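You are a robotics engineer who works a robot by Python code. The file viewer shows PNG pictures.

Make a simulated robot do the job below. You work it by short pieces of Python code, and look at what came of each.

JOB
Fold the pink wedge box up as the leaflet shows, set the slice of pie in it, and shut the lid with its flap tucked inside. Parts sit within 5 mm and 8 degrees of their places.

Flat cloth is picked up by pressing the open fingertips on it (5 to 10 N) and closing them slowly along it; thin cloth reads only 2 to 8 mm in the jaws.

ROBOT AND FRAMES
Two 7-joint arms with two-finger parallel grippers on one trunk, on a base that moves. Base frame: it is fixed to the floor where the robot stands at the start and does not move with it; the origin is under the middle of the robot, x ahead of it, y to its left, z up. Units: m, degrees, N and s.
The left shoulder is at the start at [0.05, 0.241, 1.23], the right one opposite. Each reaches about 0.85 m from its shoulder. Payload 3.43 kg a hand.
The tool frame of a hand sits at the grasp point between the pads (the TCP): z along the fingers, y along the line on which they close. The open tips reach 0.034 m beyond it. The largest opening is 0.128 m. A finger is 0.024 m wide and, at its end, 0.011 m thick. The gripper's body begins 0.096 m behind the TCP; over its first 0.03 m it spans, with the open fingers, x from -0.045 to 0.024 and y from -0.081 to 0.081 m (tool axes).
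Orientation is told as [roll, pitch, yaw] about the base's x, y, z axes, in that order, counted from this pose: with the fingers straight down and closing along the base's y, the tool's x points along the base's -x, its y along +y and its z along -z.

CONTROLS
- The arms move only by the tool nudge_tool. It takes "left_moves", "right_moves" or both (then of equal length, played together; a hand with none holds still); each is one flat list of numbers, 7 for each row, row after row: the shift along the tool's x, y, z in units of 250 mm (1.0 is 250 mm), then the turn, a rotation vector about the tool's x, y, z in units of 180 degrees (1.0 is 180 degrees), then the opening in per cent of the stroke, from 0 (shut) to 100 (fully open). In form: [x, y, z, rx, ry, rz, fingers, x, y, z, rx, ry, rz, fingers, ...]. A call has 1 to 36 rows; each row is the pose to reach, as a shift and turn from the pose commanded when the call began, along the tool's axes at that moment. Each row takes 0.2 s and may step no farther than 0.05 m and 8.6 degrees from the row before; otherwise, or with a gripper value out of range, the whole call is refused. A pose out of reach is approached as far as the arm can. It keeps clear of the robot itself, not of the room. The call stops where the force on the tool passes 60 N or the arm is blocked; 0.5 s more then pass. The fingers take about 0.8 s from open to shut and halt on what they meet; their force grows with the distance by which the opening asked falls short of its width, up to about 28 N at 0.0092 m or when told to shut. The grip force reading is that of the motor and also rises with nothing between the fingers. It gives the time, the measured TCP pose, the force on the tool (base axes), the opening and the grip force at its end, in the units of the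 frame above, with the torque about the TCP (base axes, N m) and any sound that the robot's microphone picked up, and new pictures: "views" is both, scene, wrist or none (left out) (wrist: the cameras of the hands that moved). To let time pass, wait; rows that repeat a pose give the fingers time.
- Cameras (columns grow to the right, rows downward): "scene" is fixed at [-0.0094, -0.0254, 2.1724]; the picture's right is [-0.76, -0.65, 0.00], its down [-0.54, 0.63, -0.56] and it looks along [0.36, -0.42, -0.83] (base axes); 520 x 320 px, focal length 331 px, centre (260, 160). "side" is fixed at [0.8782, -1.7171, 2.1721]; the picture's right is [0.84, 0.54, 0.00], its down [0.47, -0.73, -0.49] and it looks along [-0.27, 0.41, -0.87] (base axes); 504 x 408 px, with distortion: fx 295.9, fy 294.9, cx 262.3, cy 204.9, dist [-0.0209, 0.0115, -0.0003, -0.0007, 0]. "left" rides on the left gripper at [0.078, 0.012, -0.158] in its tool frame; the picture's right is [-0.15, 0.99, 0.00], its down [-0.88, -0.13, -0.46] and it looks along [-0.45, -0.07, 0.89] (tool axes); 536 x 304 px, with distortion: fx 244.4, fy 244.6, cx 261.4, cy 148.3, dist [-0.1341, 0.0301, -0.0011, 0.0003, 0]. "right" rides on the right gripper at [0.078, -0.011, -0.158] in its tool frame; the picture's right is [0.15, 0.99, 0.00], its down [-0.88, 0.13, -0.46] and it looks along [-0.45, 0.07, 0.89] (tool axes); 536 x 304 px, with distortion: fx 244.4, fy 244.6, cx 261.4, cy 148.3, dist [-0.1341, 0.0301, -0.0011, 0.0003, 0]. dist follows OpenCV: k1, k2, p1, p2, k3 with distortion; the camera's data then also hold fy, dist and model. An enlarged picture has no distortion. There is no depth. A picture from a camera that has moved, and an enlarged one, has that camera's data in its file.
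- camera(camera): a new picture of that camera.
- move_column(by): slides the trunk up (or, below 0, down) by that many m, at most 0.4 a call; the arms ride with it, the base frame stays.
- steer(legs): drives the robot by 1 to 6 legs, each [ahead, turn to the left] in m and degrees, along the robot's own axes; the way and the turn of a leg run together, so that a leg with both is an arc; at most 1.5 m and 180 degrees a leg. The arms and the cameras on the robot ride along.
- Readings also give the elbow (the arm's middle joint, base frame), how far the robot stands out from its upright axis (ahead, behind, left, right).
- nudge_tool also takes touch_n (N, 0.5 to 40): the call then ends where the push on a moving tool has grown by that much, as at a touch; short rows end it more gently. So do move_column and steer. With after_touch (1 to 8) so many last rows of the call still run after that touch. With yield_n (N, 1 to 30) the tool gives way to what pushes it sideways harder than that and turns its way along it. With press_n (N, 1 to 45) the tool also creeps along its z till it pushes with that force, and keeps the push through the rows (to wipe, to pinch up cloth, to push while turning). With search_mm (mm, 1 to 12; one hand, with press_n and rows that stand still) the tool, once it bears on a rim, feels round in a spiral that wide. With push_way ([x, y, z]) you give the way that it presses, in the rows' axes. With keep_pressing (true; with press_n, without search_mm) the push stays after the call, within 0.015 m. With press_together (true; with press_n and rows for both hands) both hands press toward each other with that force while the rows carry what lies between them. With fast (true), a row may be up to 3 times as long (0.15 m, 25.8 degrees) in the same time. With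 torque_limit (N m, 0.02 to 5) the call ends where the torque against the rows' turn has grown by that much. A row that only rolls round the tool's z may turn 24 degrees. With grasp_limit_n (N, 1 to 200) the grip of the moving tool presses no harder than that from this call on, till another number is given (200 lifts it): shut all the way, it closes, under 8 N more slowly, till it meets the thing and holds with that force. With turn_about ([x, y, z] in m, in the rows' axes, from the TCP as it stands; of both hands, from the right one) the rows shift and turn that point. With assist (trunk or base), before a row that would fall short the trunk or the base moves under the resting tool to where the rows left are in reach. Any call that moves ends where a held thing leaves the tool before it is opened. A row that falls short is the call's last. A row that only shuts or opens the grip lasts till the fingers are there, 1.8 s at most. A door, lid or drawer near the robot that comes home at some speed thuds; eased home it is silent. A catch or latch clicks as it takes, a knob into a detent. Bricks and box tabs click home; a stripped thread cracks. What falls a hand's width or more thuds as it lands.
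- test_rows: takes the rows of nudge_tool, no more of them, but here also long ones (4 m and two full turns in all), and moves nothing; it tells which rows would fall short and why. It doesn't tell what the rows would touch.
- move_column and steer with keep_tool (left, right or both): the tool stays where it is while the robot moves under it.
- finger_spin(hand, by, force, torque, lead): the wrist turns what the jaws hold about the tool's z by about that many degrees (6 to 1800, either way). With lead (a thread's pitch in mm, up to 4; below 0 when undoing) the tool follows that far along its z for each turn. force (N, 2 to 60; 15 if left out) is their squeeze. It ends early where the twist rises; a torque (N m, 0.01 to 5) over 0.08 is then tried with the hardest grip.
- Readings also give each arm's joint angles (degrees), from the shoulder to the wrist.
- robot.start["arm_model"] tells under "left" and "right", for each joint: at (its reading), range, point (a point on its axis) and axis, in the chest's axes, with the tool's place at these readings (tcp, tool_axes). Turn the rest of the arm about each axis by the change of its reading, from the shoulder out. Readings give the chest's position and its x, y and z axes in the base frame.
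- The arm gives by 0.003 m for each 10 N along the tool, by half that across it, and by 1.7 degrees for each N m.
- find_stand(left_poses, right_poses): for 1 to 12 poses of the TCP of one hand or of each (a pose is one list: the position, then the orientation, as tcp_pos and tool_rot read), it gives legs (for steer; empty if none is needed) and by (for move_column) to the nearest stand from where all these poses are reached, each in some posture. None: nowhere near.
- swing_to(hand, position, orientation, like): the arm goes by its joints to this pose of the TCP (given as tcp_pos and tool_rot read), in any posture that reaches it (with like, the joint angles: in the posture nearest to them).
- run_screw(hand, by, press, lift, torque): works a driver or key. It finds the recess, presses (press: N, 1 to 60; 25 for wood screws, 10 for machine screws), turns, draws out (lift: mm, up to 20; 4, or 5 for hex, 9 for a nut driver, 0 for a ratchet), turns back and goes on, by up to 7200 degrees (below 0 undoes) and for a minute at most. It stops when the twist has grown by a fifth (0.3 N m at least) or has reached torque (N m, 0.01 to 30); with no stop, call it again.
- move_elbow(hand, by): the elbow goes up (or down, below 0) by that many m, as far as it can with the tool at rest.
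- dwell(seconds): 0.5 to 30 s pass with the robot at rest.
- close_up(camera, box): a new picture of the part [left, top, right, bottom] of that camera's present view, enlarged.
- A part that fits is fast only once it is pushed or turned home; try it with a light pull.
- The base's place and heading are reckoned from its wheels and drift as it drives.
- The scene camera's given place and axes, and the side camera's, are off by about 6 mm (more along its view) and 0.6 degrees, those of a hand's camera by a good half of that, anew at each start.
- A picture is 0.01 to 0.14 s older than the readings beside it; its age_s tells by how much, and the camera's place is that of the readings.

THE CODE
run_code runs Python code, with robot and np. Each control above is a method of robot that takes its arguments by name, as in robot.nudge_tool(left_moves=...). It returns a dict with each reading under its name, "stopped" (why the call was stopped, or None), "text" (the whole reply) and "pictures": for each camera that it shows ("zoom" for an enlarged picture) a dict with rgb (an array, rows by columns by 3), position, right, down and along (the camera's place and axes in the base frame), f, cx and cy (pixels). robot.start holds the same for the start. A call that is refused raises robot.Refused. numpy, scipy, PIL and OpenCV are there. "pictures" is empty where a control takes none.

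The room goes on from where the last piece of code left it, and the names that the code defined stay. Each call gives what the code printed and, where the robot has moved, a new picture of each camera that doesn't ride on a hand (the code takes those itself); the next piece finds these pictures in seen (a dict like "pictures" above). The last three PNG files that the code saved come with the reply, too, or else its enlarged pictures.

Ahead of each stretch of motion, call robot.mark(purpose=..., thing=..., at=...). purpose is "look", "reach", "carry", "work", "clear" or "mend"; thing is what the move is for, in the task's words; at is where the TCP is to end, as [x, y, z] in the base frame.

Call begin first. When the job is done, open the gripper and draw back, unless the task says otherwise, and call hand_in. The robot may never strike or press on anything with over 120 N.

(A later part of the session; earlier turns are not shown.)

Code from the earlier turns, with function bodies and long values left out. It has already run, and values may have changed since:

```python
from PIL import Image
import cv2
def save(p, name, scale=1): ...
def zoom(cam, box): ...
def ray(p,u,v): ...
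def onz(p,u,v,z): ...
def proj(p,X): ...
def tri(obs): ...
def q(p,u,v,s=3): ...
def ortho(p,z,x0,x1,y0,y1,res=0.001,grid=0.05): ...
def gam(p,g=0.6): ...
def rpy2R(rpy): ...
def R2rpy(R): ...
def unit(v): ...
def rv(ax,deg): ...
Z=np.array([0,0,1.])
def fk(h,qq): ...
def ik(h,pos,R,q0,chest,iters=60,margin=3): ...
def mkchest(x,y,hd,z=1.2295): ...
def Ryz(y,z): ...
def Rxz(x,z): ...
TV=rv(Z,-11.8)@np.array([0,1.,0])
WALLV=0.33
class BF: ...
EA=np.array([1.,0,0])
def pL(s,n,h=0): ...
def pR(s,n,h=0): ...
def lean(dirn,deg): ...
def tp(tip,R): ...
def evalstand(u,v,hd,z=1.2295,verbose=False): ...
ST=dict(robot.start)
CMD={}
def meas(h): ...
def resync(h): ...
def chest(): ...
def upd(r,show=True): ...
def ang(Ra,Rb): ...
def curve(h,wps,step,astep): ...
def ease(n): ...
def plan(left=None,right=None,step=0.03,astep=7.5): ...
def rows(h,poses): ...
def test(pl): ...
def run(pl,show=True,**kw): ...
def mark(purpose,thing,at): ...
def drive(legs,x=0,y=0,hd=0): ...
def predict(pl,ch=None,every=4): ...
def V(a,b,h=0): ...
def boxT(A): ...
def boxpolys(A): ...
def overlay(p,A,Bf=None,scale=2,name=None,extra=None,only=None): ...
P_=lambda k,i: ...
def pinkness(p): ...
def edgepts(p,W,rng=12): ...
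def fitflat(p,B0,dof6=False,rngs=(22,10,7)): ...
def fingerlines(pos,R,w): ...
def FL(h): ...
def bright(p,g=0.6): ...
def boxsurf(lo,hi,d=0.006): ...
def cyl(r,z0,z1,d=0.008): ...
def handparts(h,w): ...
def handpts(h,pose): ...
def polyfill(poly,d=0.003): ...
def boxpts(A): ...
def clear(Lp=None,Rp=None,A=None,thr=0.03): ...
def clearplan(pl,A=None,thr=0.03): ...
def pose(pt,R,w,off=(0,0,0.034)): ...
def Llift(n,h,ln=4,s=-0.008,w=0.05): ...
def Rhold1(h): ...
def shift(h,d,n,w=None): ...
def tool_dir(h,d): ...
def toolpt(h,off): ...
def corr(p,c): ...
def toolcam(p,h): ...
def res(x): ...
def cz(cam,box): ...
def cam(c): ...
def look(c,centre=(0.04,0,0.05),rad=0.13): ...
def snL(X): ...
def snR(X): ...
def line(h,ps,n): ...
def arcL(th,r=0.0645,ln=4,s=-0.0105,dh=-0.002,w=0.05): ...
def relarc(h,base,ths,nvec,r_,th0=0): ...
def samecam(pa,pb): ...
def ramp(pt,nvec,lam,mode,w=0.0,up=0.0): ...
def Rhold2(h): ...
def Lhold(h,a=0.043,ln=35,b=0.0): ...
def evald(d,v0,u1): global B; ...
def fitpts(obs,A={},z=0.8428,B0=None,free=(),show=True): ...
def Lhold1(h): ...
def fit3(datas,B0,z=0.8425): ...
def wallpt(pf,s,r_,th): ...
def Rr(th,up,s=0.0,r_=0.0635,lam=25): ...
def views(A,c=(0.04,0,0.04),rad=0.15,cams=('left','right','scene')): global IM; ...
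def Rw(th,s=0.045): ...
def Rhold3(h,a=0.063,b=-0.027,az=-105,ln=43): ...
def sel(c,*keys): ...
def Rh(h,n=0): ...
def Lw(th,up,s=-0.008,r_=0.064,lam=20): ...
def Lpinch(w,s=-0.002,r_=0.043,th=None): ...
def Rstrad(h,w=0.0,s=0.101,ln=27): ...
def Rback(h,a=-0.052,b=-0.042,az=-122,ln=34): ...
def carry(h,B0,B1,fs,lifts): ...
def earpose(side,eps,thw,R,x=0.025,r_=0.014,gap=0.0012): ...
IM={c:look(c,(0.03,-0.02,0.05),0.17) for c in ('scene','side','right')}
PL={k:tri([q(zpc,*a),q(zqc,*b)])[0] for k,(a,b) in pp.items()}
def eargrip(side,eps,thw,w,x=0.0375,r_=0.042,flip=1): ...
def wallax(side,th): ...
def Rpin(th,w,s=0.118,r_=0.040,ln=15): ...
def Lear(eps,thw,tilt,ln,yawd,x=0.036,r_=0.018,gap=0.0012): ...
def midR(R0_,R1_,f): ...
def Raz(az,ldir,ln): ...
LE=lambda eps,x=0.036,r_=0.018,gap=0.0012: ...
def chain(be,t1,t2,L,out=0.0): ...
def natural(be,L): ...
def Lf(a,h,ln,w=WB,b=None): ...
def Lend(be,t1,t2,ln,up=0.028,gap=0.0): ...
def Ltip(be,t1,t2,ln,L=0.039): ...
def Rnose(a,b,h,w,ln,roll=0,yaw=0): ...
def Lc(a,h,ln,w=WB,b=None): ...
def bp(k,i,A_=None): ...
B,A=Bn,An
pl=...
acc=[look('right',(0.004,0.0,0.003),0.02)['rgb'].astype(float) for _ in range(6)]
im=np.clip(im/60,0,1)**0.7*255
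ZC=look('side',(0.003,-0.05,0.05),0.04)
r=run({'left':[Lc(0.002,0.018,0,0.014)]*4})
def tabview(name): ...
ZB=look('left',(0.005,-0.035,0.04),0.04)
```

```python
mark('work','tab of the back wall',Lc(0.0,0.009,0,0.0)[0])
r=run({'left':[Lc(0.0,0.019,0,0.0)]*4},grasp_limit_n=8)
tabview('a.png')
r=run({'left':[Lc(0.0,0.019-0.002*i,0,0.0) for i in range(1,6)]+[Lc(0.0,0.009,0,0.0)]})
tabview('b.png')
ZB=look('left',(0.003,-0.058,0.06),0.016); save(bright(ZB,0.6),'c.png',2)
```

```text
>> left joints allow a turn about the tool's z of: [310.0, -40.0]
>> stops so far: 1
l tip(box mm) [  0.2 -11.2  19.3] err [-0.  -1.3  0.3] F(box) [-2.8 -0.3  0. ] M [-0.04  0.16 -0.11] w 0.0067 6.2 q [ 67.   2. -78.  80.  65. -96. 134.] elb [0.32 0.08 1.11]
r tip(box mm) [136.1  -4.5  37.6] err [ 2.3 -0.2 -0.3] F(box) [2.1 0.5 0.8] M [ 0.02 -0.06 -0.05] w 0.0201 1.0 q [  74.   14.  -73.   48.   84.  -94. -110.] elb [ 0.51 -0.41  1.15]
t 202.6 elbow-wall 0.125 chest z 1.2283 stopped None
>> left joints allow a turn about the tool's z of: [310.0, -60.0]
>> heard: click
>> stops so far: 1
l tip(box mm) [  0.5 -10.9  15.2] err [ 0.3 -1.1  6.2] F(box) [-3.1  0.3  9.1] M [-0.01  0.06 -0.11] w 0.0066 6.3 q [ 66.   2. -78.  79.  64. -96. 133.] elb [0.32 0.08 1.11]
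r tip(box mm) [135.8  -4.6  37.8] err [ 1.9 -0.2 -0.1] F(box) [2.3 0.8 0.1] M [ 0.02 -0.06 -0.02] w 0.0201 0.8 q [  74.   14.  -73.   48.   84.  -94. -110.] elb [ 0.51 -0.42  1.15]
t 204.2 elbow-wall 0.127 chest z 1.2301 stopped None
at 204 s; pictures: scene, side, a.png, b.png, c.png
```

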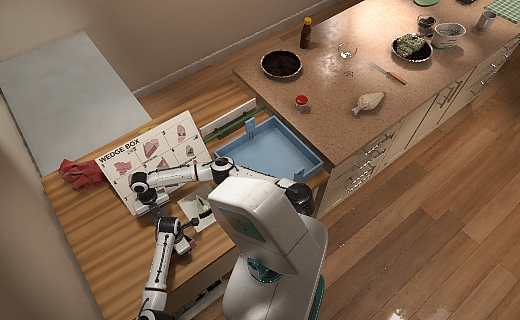

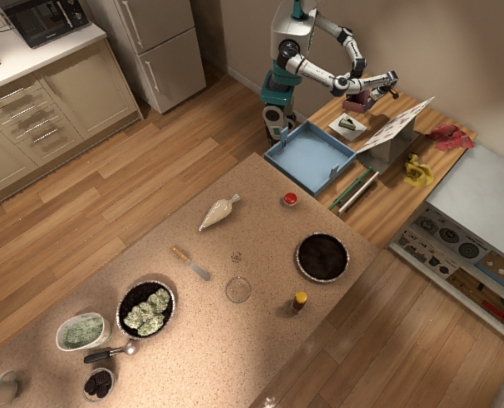

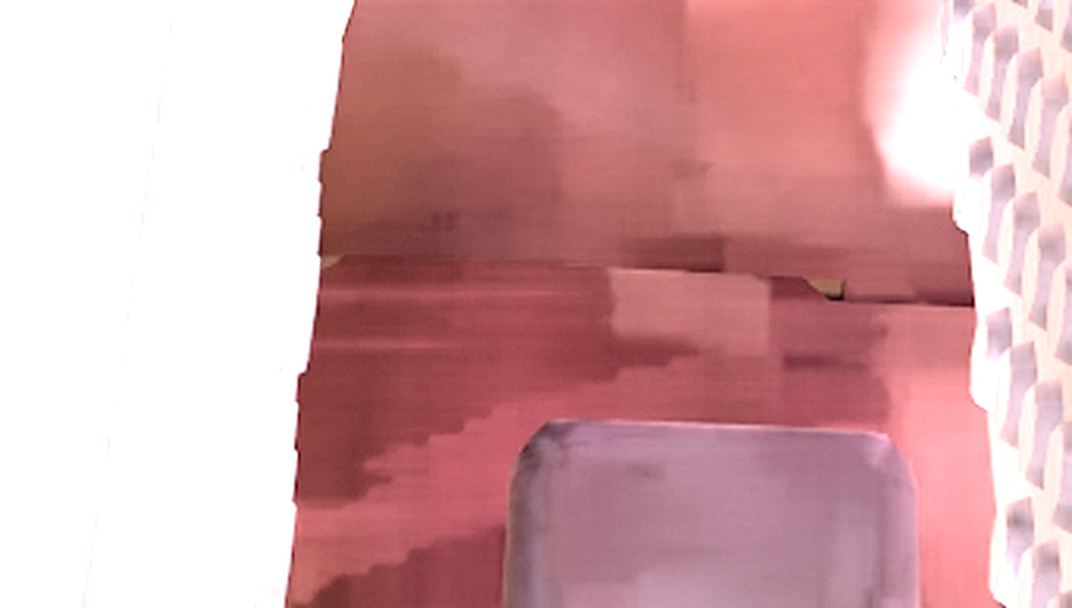

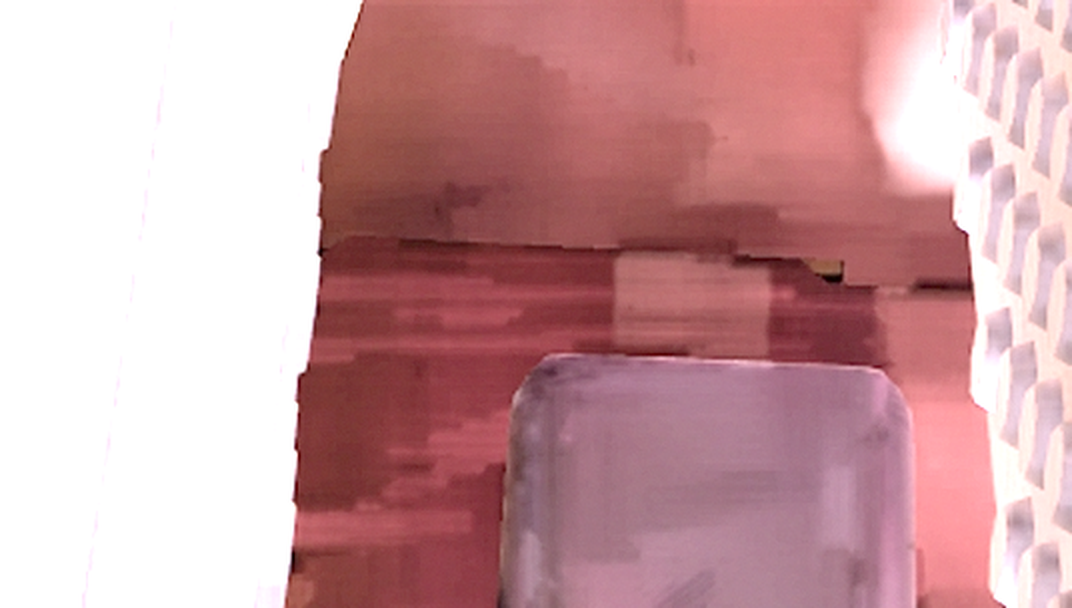

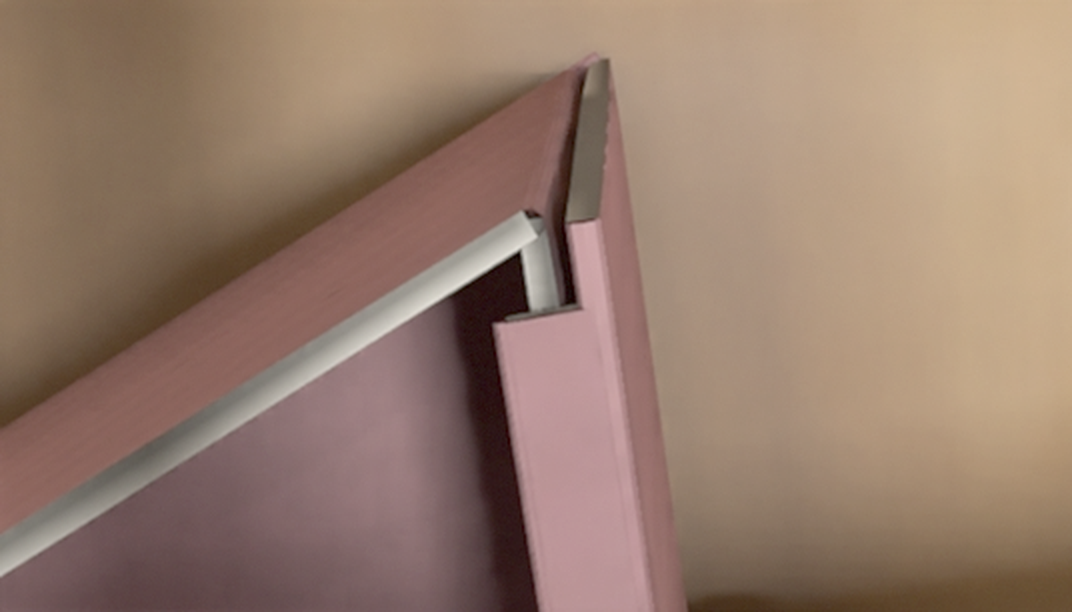

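```python
mark('clear','back wall of the box',Lc(0.0,0.02,0,0.02)[0])
r=run({'left':[Lc(0.0,0.014,0,0.0),Lc(0.0,0.015,0,0.02),Lc(0.0,0.0155,0,0.02),Lc(0.0,0.016,0,0.02)]})
tabview('a.png')
ZB=look('left',(0.02,-0.02,0.04),0.07); save(bright(ZB,0.5),'b.png',2)
LF=cam('left'); save(bright(LF,0.7),'c.png',2)
```

```text
>> left joints allow a turn about the tool's z of: [310.0, -40.0]
>> stops so far: 1
l tip(box mm) [  0.6 -10.   17.1] err [ 0.7 -0.2  1.1] F(box) [-0.3  1.  -0.2] M [ 0.02 -0.01  0.  ] w 0.0197 0.1 q [ 66.   2. -78.  80.  64. -96. 133.] elb [0.32 0.08 1.11]
r tip(box mm) [134.8  -4.4  38. ] err [1.1 0.1 0.1] F(box) [ 0.  -0.6  0. ] M [ 0.   -0.01 -0.01] w 0.0201 0.7 q [  74.   14.  -73.   48.   84.  -94. -110.] elb [ 0.51 -0.41  1.15]
t 205.2 elbow-wall 0.126 chest z 1.2287 stopped None
at 205 s; pictures: scene, side, a.png, b.png, c.png
```

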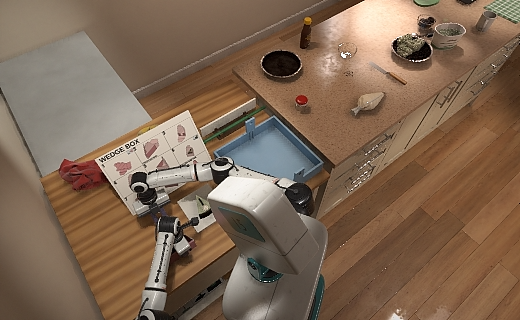

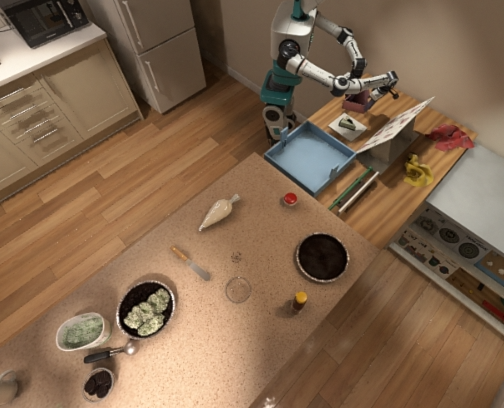

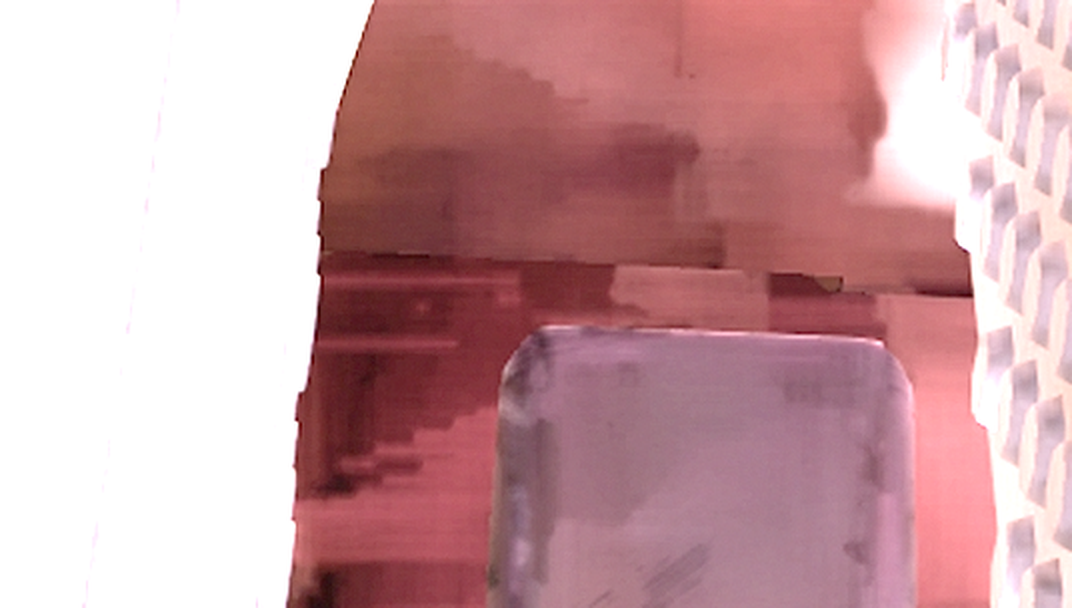

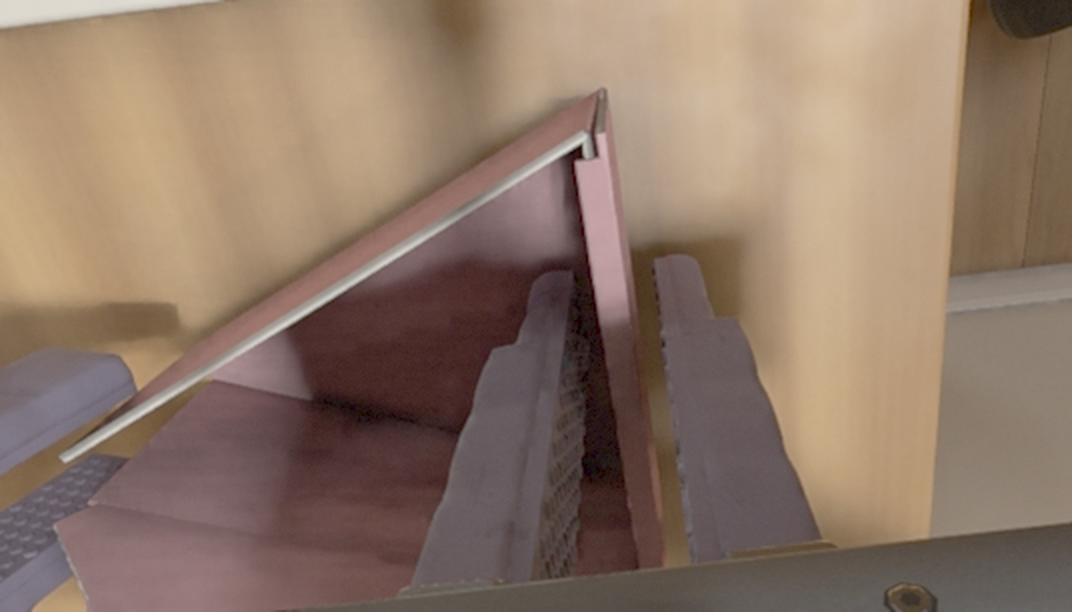

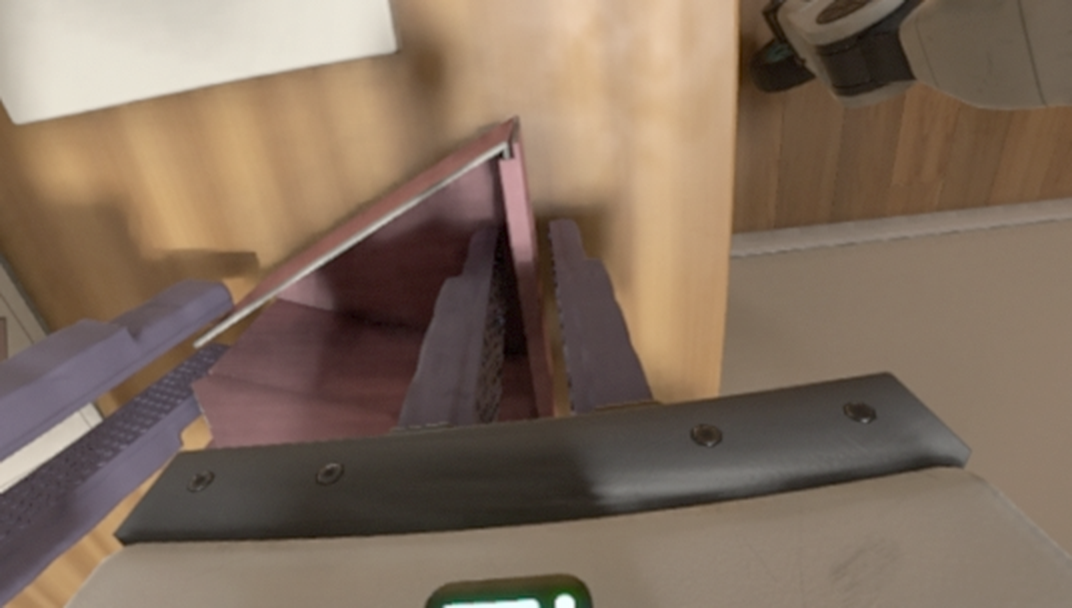

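```python
pR_,RR_,_=CMD['right']
mark('clear','side walls of the box',pR_+B.d(V(0.024,0,0.01)))
r=run({'right':[(pR_,RR_,0.027),(pR_,RR_,0.036),(pR_+B.d(V(0.003,0,0.0)),RR_,0.05),(pR_+B.d(V(0.012,0,0.003)),RR_,0.06),(pR_+B.d(V(0.024,0,0.01)),RR_,0.07)]})
views(A,c=(0.06,0.0,0.04),rad=0.10,cams=('left','right','side'))
```

```text
>> right joints allow a turn about the tool's z of: [290.0, -50.0]
>> stops so far: 1
l tip(box mm) [  0.5 -10.   17. ] err [ 0.6 -0.2  1. ] F(box) [-0.1  0.5  0. ] M [0.04 0.04 0.04] w 0.0197 0.1 q [ 66.   2. -78.  80.  64. -96. 133.] elb [0.32 0.08 1.11]
r tip(box mm) [157.3  -4.5  48.1] err [-0.1  0.3  0.1] F(box) [ 0.4  0.5 -0.2] M [-0.01  0.06  0.  ] w 0.0702 0.0 q [  77.   11.  -73.   38.   84.  -96. -117.] elb [ 0.5  -0.4   1.17]
t 207.3 elbow-wall 0.126 chest z 1.2287 stopped None
at 207 s; pictures: scene, side, a.png, b.png, c.png
```

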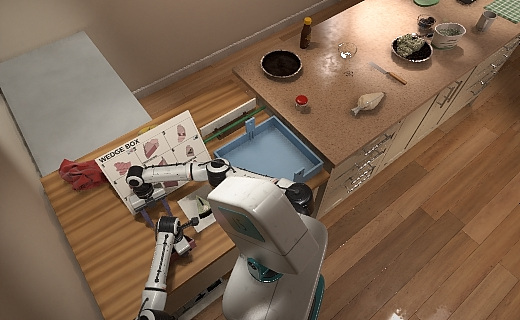

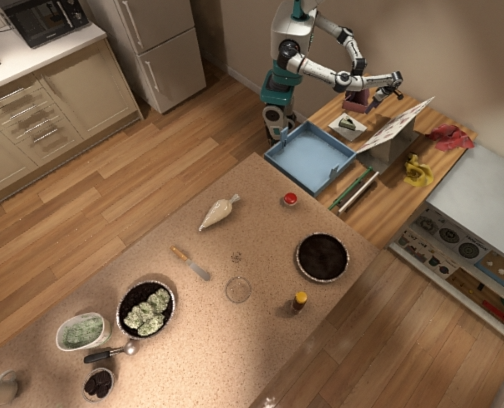

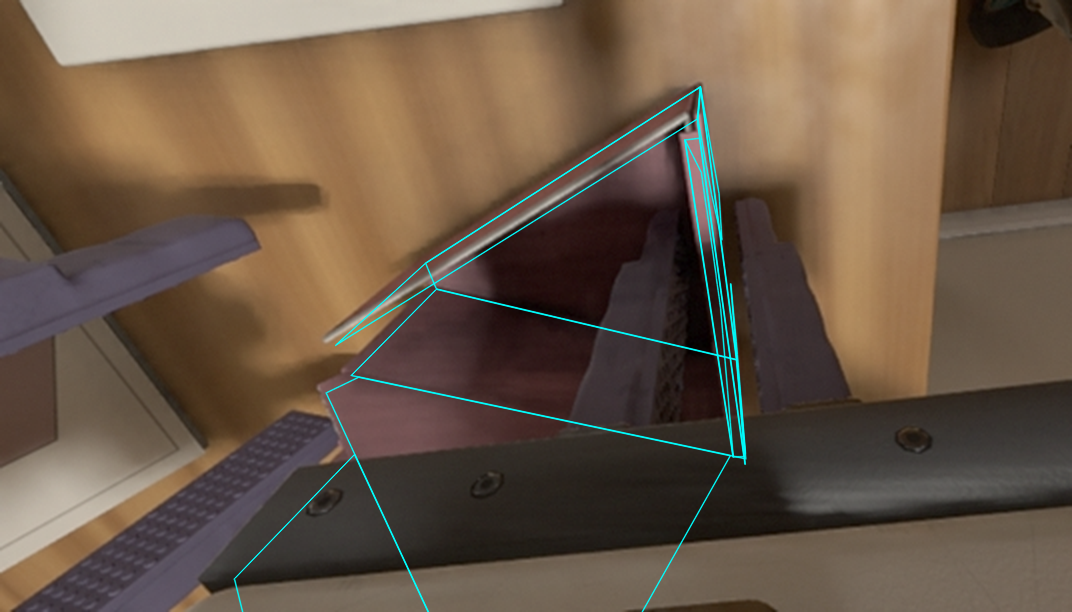

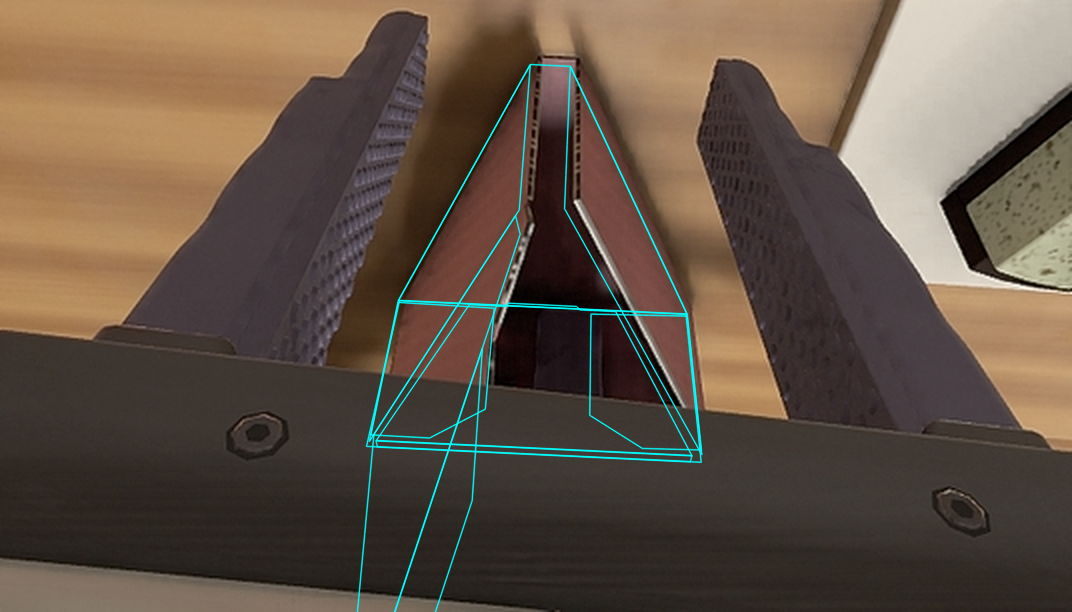

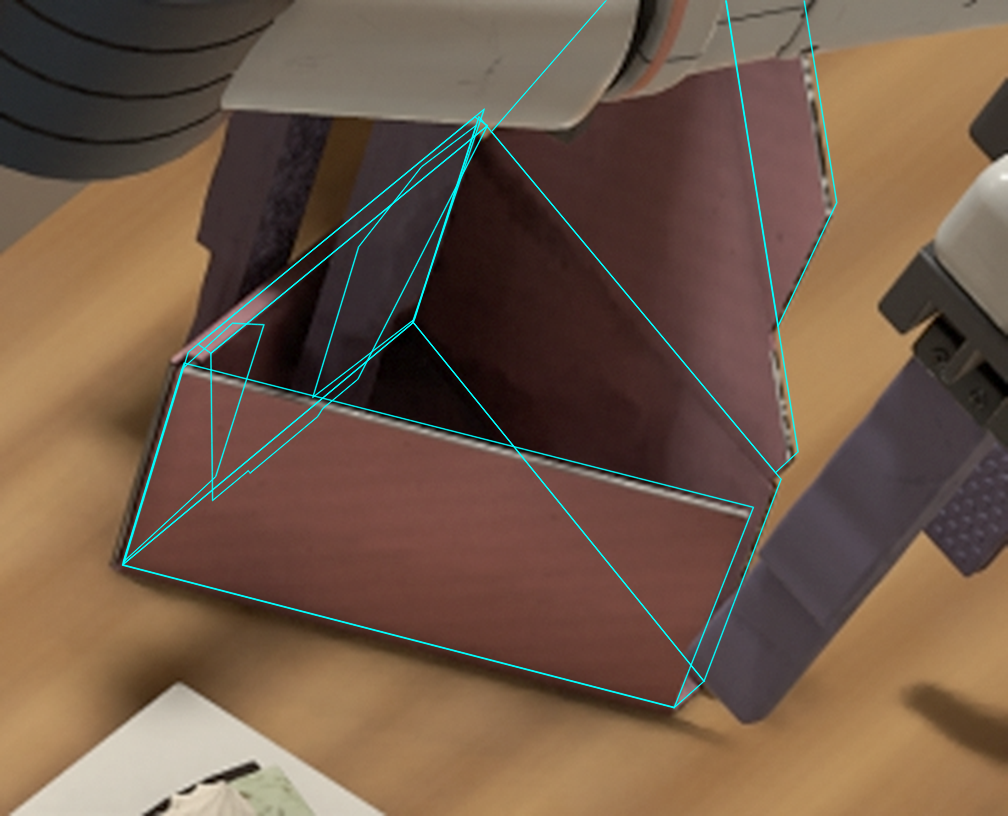

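```python
def Lcup(gap,ldir=150,ln=30,w=0.022,h=0.022,cam_out=True):
    bis=rv(Z,123.25)@EA; z=lean(rv(Z,ldir)@EA,ln); y=rv(Z,90)@bis
    R=Ryz(y,z)
    if (R[:,0]@bis>0)!=cam_out: R=Ryz(-y,z)
    sx=-1 if cam_out else 1
    depth=(w/2)/np.tan(np.radians(33.25))
    return pose(V(-0.0015,0.0645,h)+bis*(gap-depth),R,w,(sx*0.012,0,0.034))
def Rvert(P,yaw,w,pitch=0,roll=0):
    d=rv(Z,yaw)@V(1,0,0); R=Rxz(d,rv(d,roll)@lean(d,pitch)); return (np.array(P)-0.034*R[:,2],R,w)
Rin=Rvert(B.p(V(0.0175,0,0.025)),B.yaw,0.078)
for hh in (0.025,0.06,0.10):
    ps=Rvert(B.p(V(0.0175,0,hh)),B.yaw,0.078); qq,e,P=ik('right',ps[0],ps[1],ST['right_joint angles'],chest()); print(hh,np.round(qq),'%.4f'%e)
for ldir in (123,150,175):
  for ln in (15,25,35):
    ps=Lcup(0.003,ldir,ln); qq,e,P=ik('left',ps[0],ps[1],ST['left_joint angles'],chest())
    print(ldir,ln,np.round(qq),'%.4f'%e,'wall %.3f'%(WALLV-0.06-P[3]@TV),{k:v for k,v in clear(ps,Rin,A,0.04).items() if k[0]=='L' and ('-R' in k or 'room' in k or v<8)})
print(PL)
```

```text
0.025 [ 70.  19. -81.  90.  71. -93. -80.] 0.0000
0.06 [ 73.  19. -79.  92.  74. -96. -79.] 0.0000
0.1 [  77.   19.  -76.   93.   78. -100.  -78.] 0.0000
123 15 [ 74.  24. -87.  89.  81. -72. -23.] 0.0000 wall 0.031 {'Lf+-wL': 4, 'Lf--eL': 3, 'Lf--back': 3, 'Lf+-Rf-': 10, 'Lf--Rf-': 9, 'Lbody-Rf-': 10, 'Lf+-Rbody': 19, 'Lf--Rbody': 17, 'Lbody-Rbody': 1}
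123 25 [ 72.  30. -88.  92.  86. -61. -29.] 0.0002 wall 0.012 {'Lf+-wL': 4, 'Lf--eL': 3, 'Lf--back': 3, 'Lf+-Rf-': 10, 'Lf--Rf-': 9, 'Lbody-Rf-': 27, 'Lf+-Rbody': 39, 'Lf--Rbody': 38, 'Lbody-Rbody': 8}
123 35 [ 70.  36. -90.  93.  95. -50. -39.] 0.0000 wall -0.002 {'Lf+-wL': 4, 'Lf--eL': 3, 'Lf--back': 3, 'Lf+-Rf-': 10, 'Lf--Rf-': 9, 'Lbody-Rbody': 32}
150 15 [ 77.  25. -93.  96.  74. -69. -13.] 0.0000 wall 0.026 {'Lf+-wL': 4, 'Lf+-eL': 7, 'Lf+-lid': 6, 'Lf+-back': 6, 'Lf+-top': 7, 'Lf+-in': 7, 'Lf--eL': 2, 'Lf--back': 3, 'Lf+-Rf-': 8, 'Lf--Rf-': 9, 'Lbody-Rf-': 10, 'Lf+-Rbody': 11, 'Lf--Rbody': 27, 'Lbody-Rbody': 1}
150 25 [ 79.  32. -99. 103.  70. -54.  -9.] 0.0000 wall 0.004 {'Lf+-wL': 4, 'Lf+-eL': 6, 'Lf+-back': 5, 'Lf--eL': 2, 'Lf--back': 3, 'Lf+-Rf-': 10, 'Lf--Rf-': 9, 'Lbody-Rf-': 24, 'Lf+-Rbody': 32, 'Lbody-Rbody': 5}
150 35 [  83.   37. -110.  108.   63.  -36.    1.] 0.0000 wall -0.010 {'Lf+-wL': 4, 'Lf+-eL': 6, 'Lf+-back': 5, 'Lf--table': 6, 'Lf--tabletop': 7, 'Lf--eL': 1, 'Lf--back': 2, 'Lf+-Rf-': 10, 'Lf--Rf-': 9, 'Lbody-Rbody': 29}
175 15 [ 79.  22. -97.  99.  68. -71.  -6.] 0.0000 wall 0.033 {'Lf+-wL': 1, 'Lf+-eL': 3, 'Lf+-lid': 2, 'Lf+-back': 2, 'Lf+-top': 2, 'Lf+-in': 2, 'Lf--eL': 2, 'Lf--back': 3, 'Lf+-Rf-': 4, 'Lf--Rf-': 9, 'Lbody-Rf-': 7, 'Lf+-Rbody': 3, 'Lf--Rbody': 31, 'Lbody-Rbody': 1}
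175 25 [  83.   27. -105.  109.   56.  -60.    8.] 0.0000 wall 0.016 {'Lf+-wL': 1, 'Lf+-eL': 1, 'Lf+-lid': 7, 'Lf+-back': 1, 'Lf+-top': 5, 'Lf+-in': 7, 'Lf--eL': 2, 'Lf--back': 2, 'Lf+-Rf-': 8, 'Lf--Rf-': 10, 'Lbody-Rf-': 24, 'Lf+-Rbody': 23, 'Lbody-Rbody': 6}
175 35 [  86.   30. -115.  115.   38.  -51.   27.] 0.0001 wall 0.007 {'Lf+-wL': 1, 'Lf+-eL': 1, 'Lf+-back': 1, 'Lf--table': 5, 'Lf--tabletop': 6, 'Lf--eL': 1, 'Lf--back': 2, 'Lf+-Rf-': 10, 'Lf--Rf-': 10, 'Lbody-Rbody': 25}
{'tipTop': array([ 0.6506, -0.3515,  0.8893]), 'fillR': array([ 0.5574, -0.3671,  0.8893]), 'fillL': array([ 0.574 , -0.2972,  0.8896]), 'crustRtop': array([ 0.5502, -0.3689,  0.8838]), 'crustRbot': array([ 0.55  , -0.3685,  0.8545]), 'crustLtop': array([ 0.5686, -0.294 ,  0.8857]), 'plateFL': array([ 0.7055, -0.2823,  0.8521]), 'plateFR': array([ 0.6698, -0.4368,  0.8523]), 'plateBR': array([ 0.4968, -0.3975,  0.8525]), 'plateBL': array([ 0.5321, -0.2432,  0.8526]), 'cookieF': array([ 0.6235, -0.3464,  0.892 ]), 'ear': array([ 0.6115, -0.1897,  0.8432])}
at 207 s; pictures: none, as the robot has not moved
```

```python
PM=V(0.5593,-0.3314,0.8525); PYAW=-13.0
pa=lambda yaw: rv(Z,yaw)@V(1,0,0)
pre=Rvert(PM-0.006*pa(PYAW)+0.058*Z,PYAW,0.10)
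plR=[Rnose(0.152,-0.045,0.082,0.085,11,0,-4),Rvert(V(0.60,-0.30,0.935),-14,0.10,4),pre]
plL=[Lc(0.0005,0.05,0,0.02),Lc(-0.002,0.08,1,0.02),Lc(-0.04,0.088,8,0.02,0.005),Lc(-0.085,0.075,14,0.02,0.03)]
pl=plan(left=plL,right=plR,step=0.016)
clearplan(pl,A,0.02); predict(pl,every=5); test(pl)
```

```text
{'Lf+-eR': (8, 0), 'Lf+-eL': (19, 1), 'Lf+-back': (9, 3), 'Lf+-top': (10, 0), 'Lf+-in': (13, 2), 'Lf--eR': (12, 0), 'Lf--back': (10, 0), 'Lf--top': (6, 0), 'Lf--in': (6, 0), 'Lbody-lid': (18, 0), 'Lbody-flap': (13, 1), 'Rf+-pie': (8, 14), 'Rf--pie': (9, 15)}
left 4 [  70.    2.  -75.   83.   68. -101.  135.] [0.326 0.084 1.128] wall 0.121 err 0.0000
left 9 [  69.   12.  -73.  103.   65. -101.  143.] [0.303 0.132 1.122] wall 0.079 err 0.0000
left 14 [ 64.  24. -74. 120.  60. -99. 147.] [0.26  0.182 1.107] wall 0.039 err 0.0000
left 15 [ 64.  25. -74. 121.  59. -98. 147.] [0.256 0.185 1.105] wall 0.036 err 0.0001
right 4 [  77.   24.  -72.   61.   84.  -98. -110.] [ 0.516 -0.471  1.171] wall 0.625 err 0.0000
right 9 [ 74.  41. -72.  91.  83. -99. -99.] [ 0.499 -0.561  1.167] wall 0.717 err 0.0000
right 14 [ 69.  52. -73. 112.  79. -95. -90.] [ 0.473 -0.615  1.161] wall 0.776 err 0.0000
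right 15 [ 69.  53. -73. 113.  78. -95. -89.] [ 0.471 -0.618  1.16 ] wall 0.779 err 0.0001
every row is in reach 16 rows
at 207 s; pictures: scene, side
```

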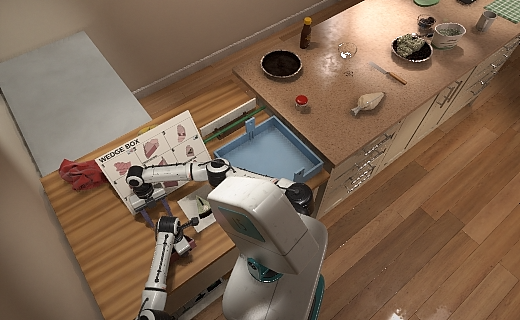

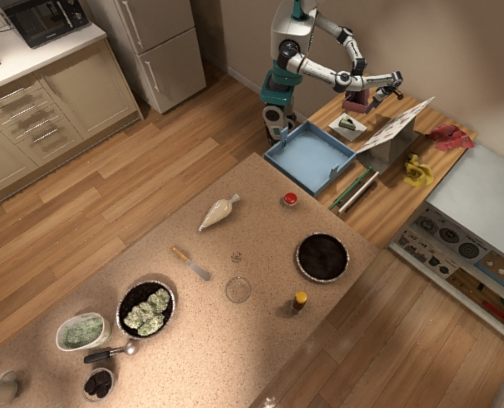

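```python
mark('reach','slice of pie',pre[0])
run(pl)
PR=cam('right'); PZ=look('right',B.inv(PM+0.03*pa(PYAW)+0.03*Z),0.075); save(bright(PZ,0.7),'a.png',2)
LF=cam('left'); save(bright(LF,0.7),'b.png',2)
IM['scene']=look('scene',(0.06,0,0.06),0.11); overlay(bright(IM['scene'],0.7),A,B,2,'c.png')
```

```text
>> left joints allow a turn about the tool's z of: [330.0, -30.0]
>> right joints allow a turn about the tool's z of: [270.0, -80.0]
>> stops so far: 1
l tip(box mm) [-84.   28.5  76.2] err [ 0.7 -1.7  1.2] F(box) [-0.5 -0.4 -1.2] M [ 0.01 -0.01 -0.03] w 0.0197 0.0 q [ 64.  24. -74. 121.  59. -98. 148.] elb [0.26 0.19 1.1 ]
r tip(box mm) [  78.3 -175.8   67.1] err [ 0.4  0.8 -0.9] F(box) [ 0.2  0.4 -0.4] M [-0.02  0.01 -0.01] w 0.099 0.1 q [ 68.  52. -72. 113.  78. -95. -89.] elb [ 0.47 -0.62  1.16]
t 211.0 elbow-wall 0.036 chest z 1.2284 stopped None
at 211 s; pictures: scene, side, a.png, b.png, c.png
```

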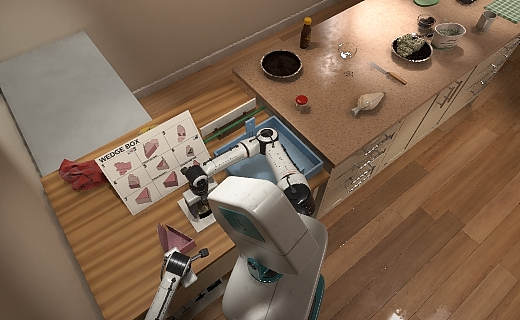

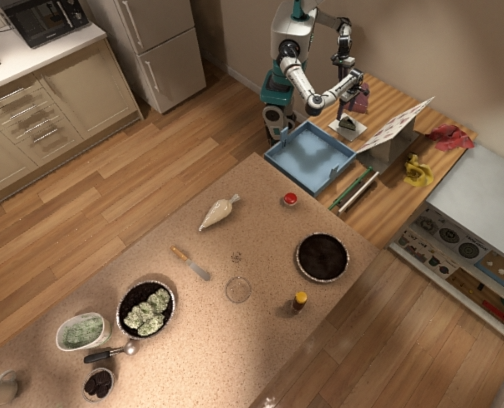

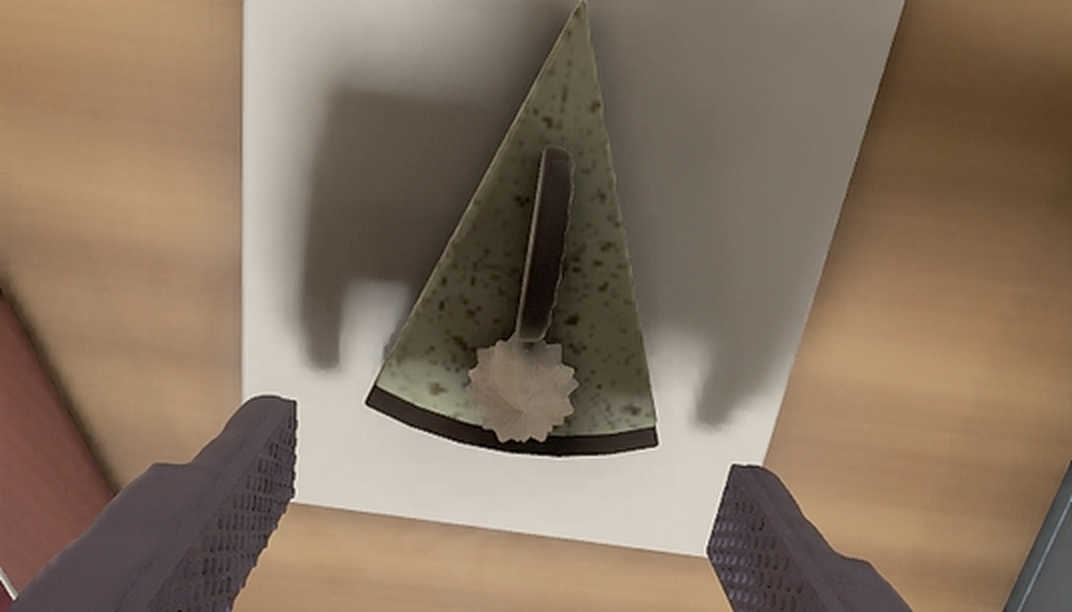

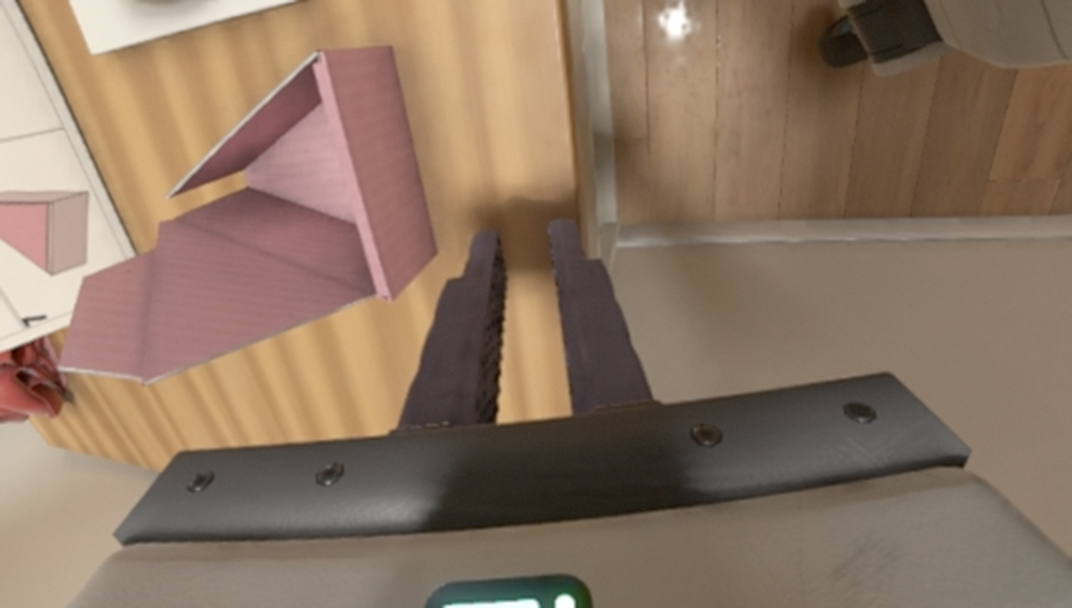

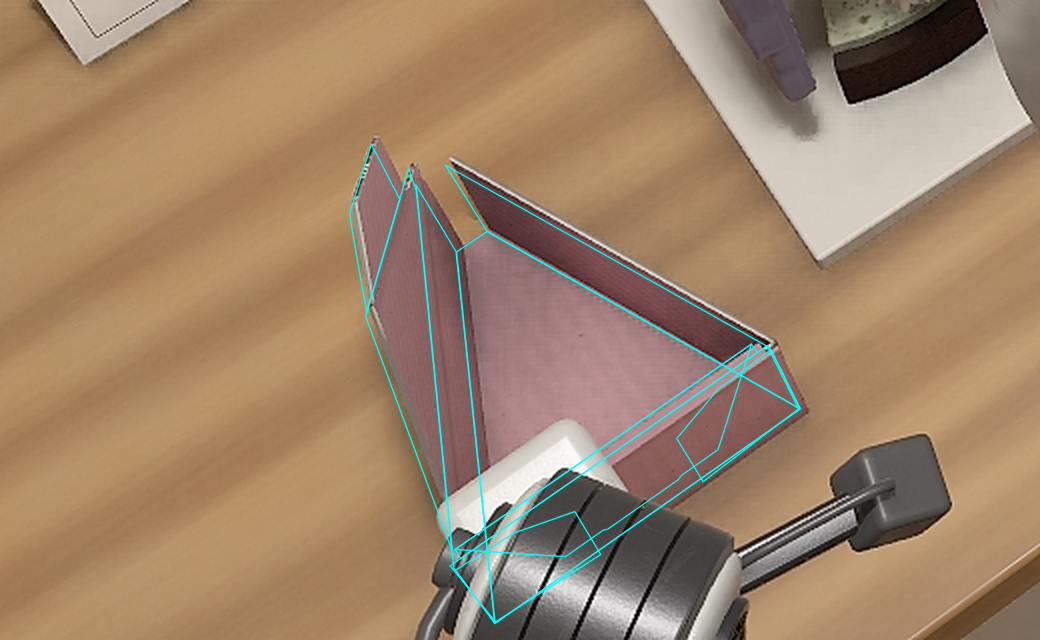

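```python
PZ2=look('right',B.inv(PM+0.045*pa(PYAW)+0.03*Z),0.07); save(bright(PZ2,0.6),'a.png',2)
p_,R_=meas('right'); zt=(p_+0.034*R_[:,2])[2]
def tl(X): return np.round(1000*(R_.T@(X-p_)),1)
for nm,uv,z in (('crustL',(365,403),0.8848),('crustR',(658,445),0.8848),('back',(510,454),0.8848),('fL inner front',(296,402),zt),('fL inner rear',(293,495),zt),('fR inner front',(732,465),zt),('fR inner rear',(709,552),zt),('fLouter',(250,399),zt+0.002),('fRouter',(772,472),zt+0.002)):
    print(nm,tl(onz(*q(PZ,*uv,2),z)))
print(ST['right_width'])
p=cz('scene',[180,141,200,162]); save(p,'b.png',2); L6=p
LZ=look('left',(0.05,0,0.06),0.095); save(bright(LZ,0.7),'c.png',2)
```

```text
crustL [  5.5 -38.3  58.9]
crustR [ 5.8 38.6 58.8]
back [-2.6  0.6 58.8]
fL inner front [ 11.6 -50.9  34.1]
fL inner rear [-11.4 -50.6  34. ]
fR inner front [11.8 50.7 34. ]
fR inner rear [-11.3  51.4  33.9]
fLouter [ 11.4 -60.6  32.1]
fRouter [12.2 59.7 31.9]
0.099
at 211 s; pictures: a.png, b.png, c.png
```

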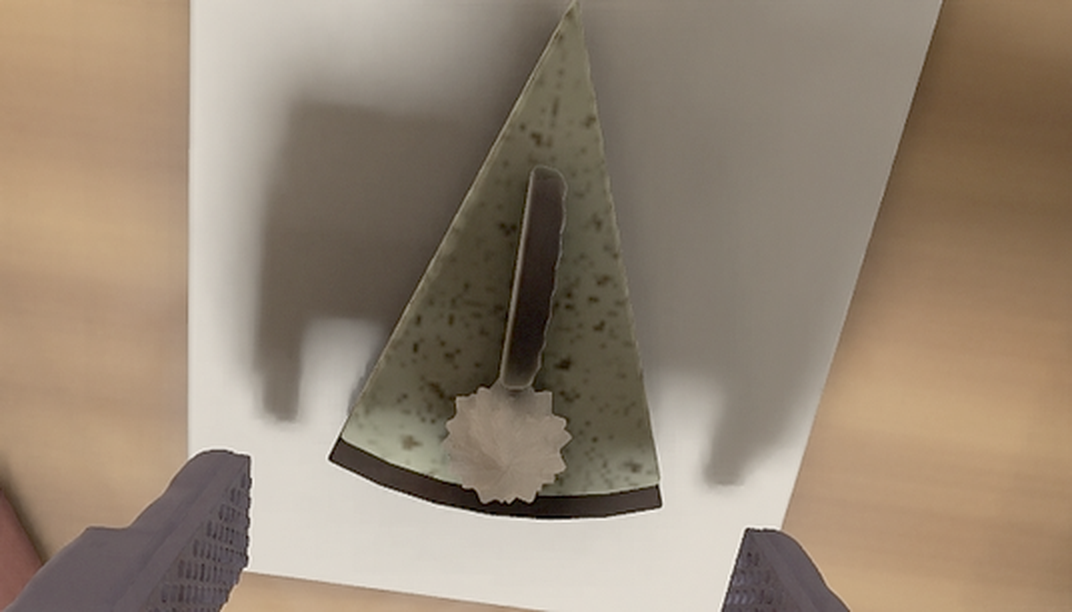

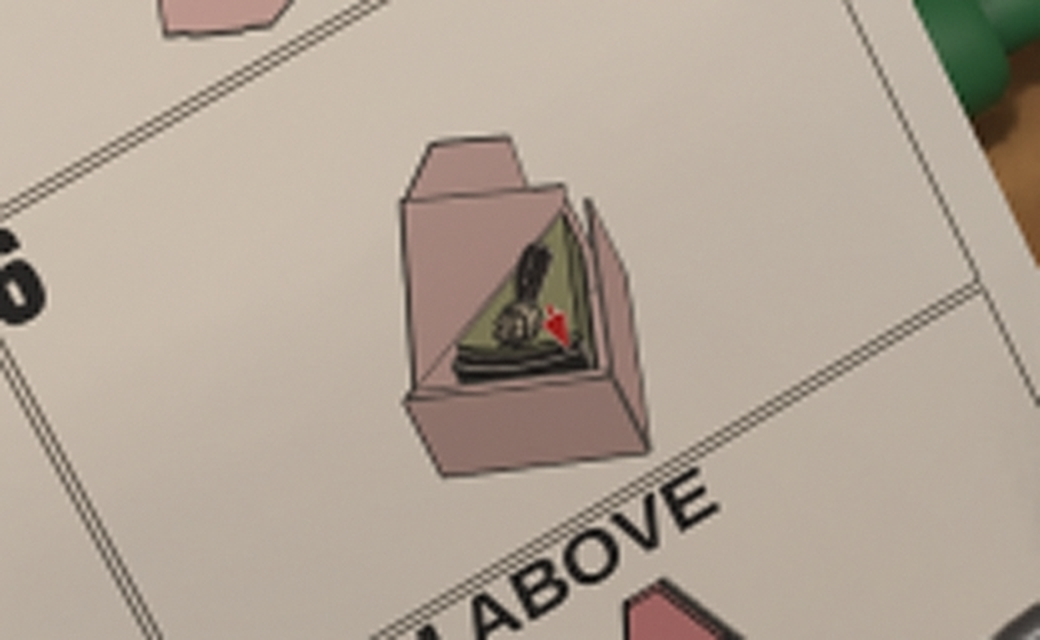

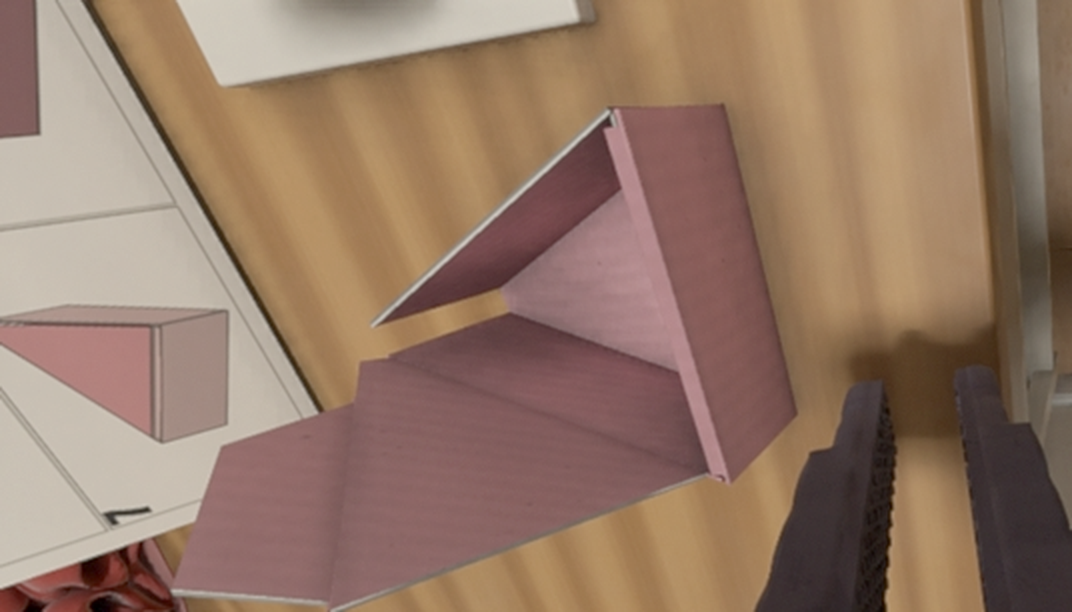

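```python
AF=dict(wL=90,wR=90,eL=113.5,eR=113.5,back=90,top=90,lid=0,flap=0); AF['in']=90
pts=[(bp('back',1,AF),(405,402)),(bp('back',2,AF),(610,378)),(bp('base',0,AF),(443,476)),(bp('base',1,AF),(650,451)),(bp('wR',2,AF),(588,199)),(bp('base',2,AF),(626,270)),(bp('lid',2,AF),(563,185)),(bp('lid',3,AF),(402,202)),(bp('flap',3,AF),(431,144)),(bp('flap',2,AF),(510,136))]
X=np.array([np.r_[a,1] for a,b in pts]); U=np.array([b for a,b in pts],float)
M_=np.linalg.lstsq(X,U,rcond=None)[0]; print(np.round(X@M_-U,1),M_)
print(tl(onz(*q(PZ,584,-1,2),0.8893)),tl(onz(*q(PZ2,577,-3,2),0.8893)))
acc=np.mean([cz('scene',[185,144,196,158])['rgb'].astype(float) for _ in range(6)],0); p=cz('scene',[185,144,196,158])
def to_p(uv):
    o,d=ray(*q(L6,*uv,2)); return (proj(p,o+d)[0]+0.5)*3-0.5
im=np.array(Image.fromarray((255*(acc/255)**0.7).astype(np.uint8)).resize((1560,960),Image.LANCZOS)); Image.fromarray(im).save('a.png')
def piepoly(at,h,Rr_=0.1015): 
    an=np.radians(np.linspace(-22.3,22.3,9)); return np.vstack([[at,0,h],np.c_[at-Rr_*np.cos(an),Rr_*np.sin(an),np.full(9,h)]])
for poly,col in ((piepoly(0.118,0.037,0.096),(0,255,255)),(piepoly(0.118,0.032),(255,255,0))):
    uv=np.array([to_p(np.r_[x_,1]@M_) for x_ in poly]); cv2.polylines(im,[np.round(uv*16).astype(np.int32)],True,col,1,cv2.LINE_AA,4)
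Image.fromarray(im).save('b.png')
s_=IM['scene']
A=dict(AF)
B,A=fitpts([(s_,(451,158),2,'wR',P_('wR',2)),(s_,(776,346),2,'back',P_('back',2)),(s_,(806,410),2,'base',P_('base',1)),(s_,(375,138),2,'flap',P_('flap',2)),(s_,(355,203),2,'flap',P_('flap',3)),(s_,(372,306),2,'lid',P_('lid',3)),(s_,(413,164),2,'lid',P_('lid',2)),
 (LZ,(373,326),2,'wR',P_('wR',2)),(LZ,(615,108),2,'back',P_('back',2)),(LZ,(727,482),2,'back',P_('back',1)),(LZ,(721,105),2,'base',P_('base',1)),(LZ,(795,414),2,'base',P_('base',0)),(LZ,(221,446),2,'flap',P_('flap',2)),(LZ,(172,594),2,'flap',P_('flap',3)),(LZ,(359,363),2,'lid',P_('lid',2))],A,z=0.8418,free=('wL','wR','lid'))
```

```text
[[-0.1 -3.7]
 [ 0.1 -3. ]
 [-0.   1.5]
 [-0.2  3. ]
 [ 0.8 -2.3]
 [-0.   2.2]
 [ 0.3 -1.7]
 [ 0.2  1.9]
 [ 0.6  2.4]
 [-1.6 -0.3]] [[  534.2044 -1492.4878]
 [-1655.0039   187.6663]
 [ -585.6142 -1189.3863]
 [  546.4103   465.7355]]
[99.2 -0.2 54.6] [99.4 -0.4 54.6]
O [ 0.5116 -0.1425  0.8418] u,v 0.5299 -0.0348 yaw -11.90 {'wL': np.float64(89.6), 'wR': np.float64(90.5), 'lid': np.float64(2.0)} res mm [-0.4  1.4 -2.6 -0.3 -1.5 -0.6 -0.4  0.7 -1.2  2.5 -2.2  2.1 -1.2  0.1  1.5 -2.8 -1.6 -0.9 -2.7  1.3  0.6 -2.  -1.2  0.1  0.3 -1.7  2.  -3.7  0.9 -1.5]
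at 211 s; pictures: a.png, b.png
```

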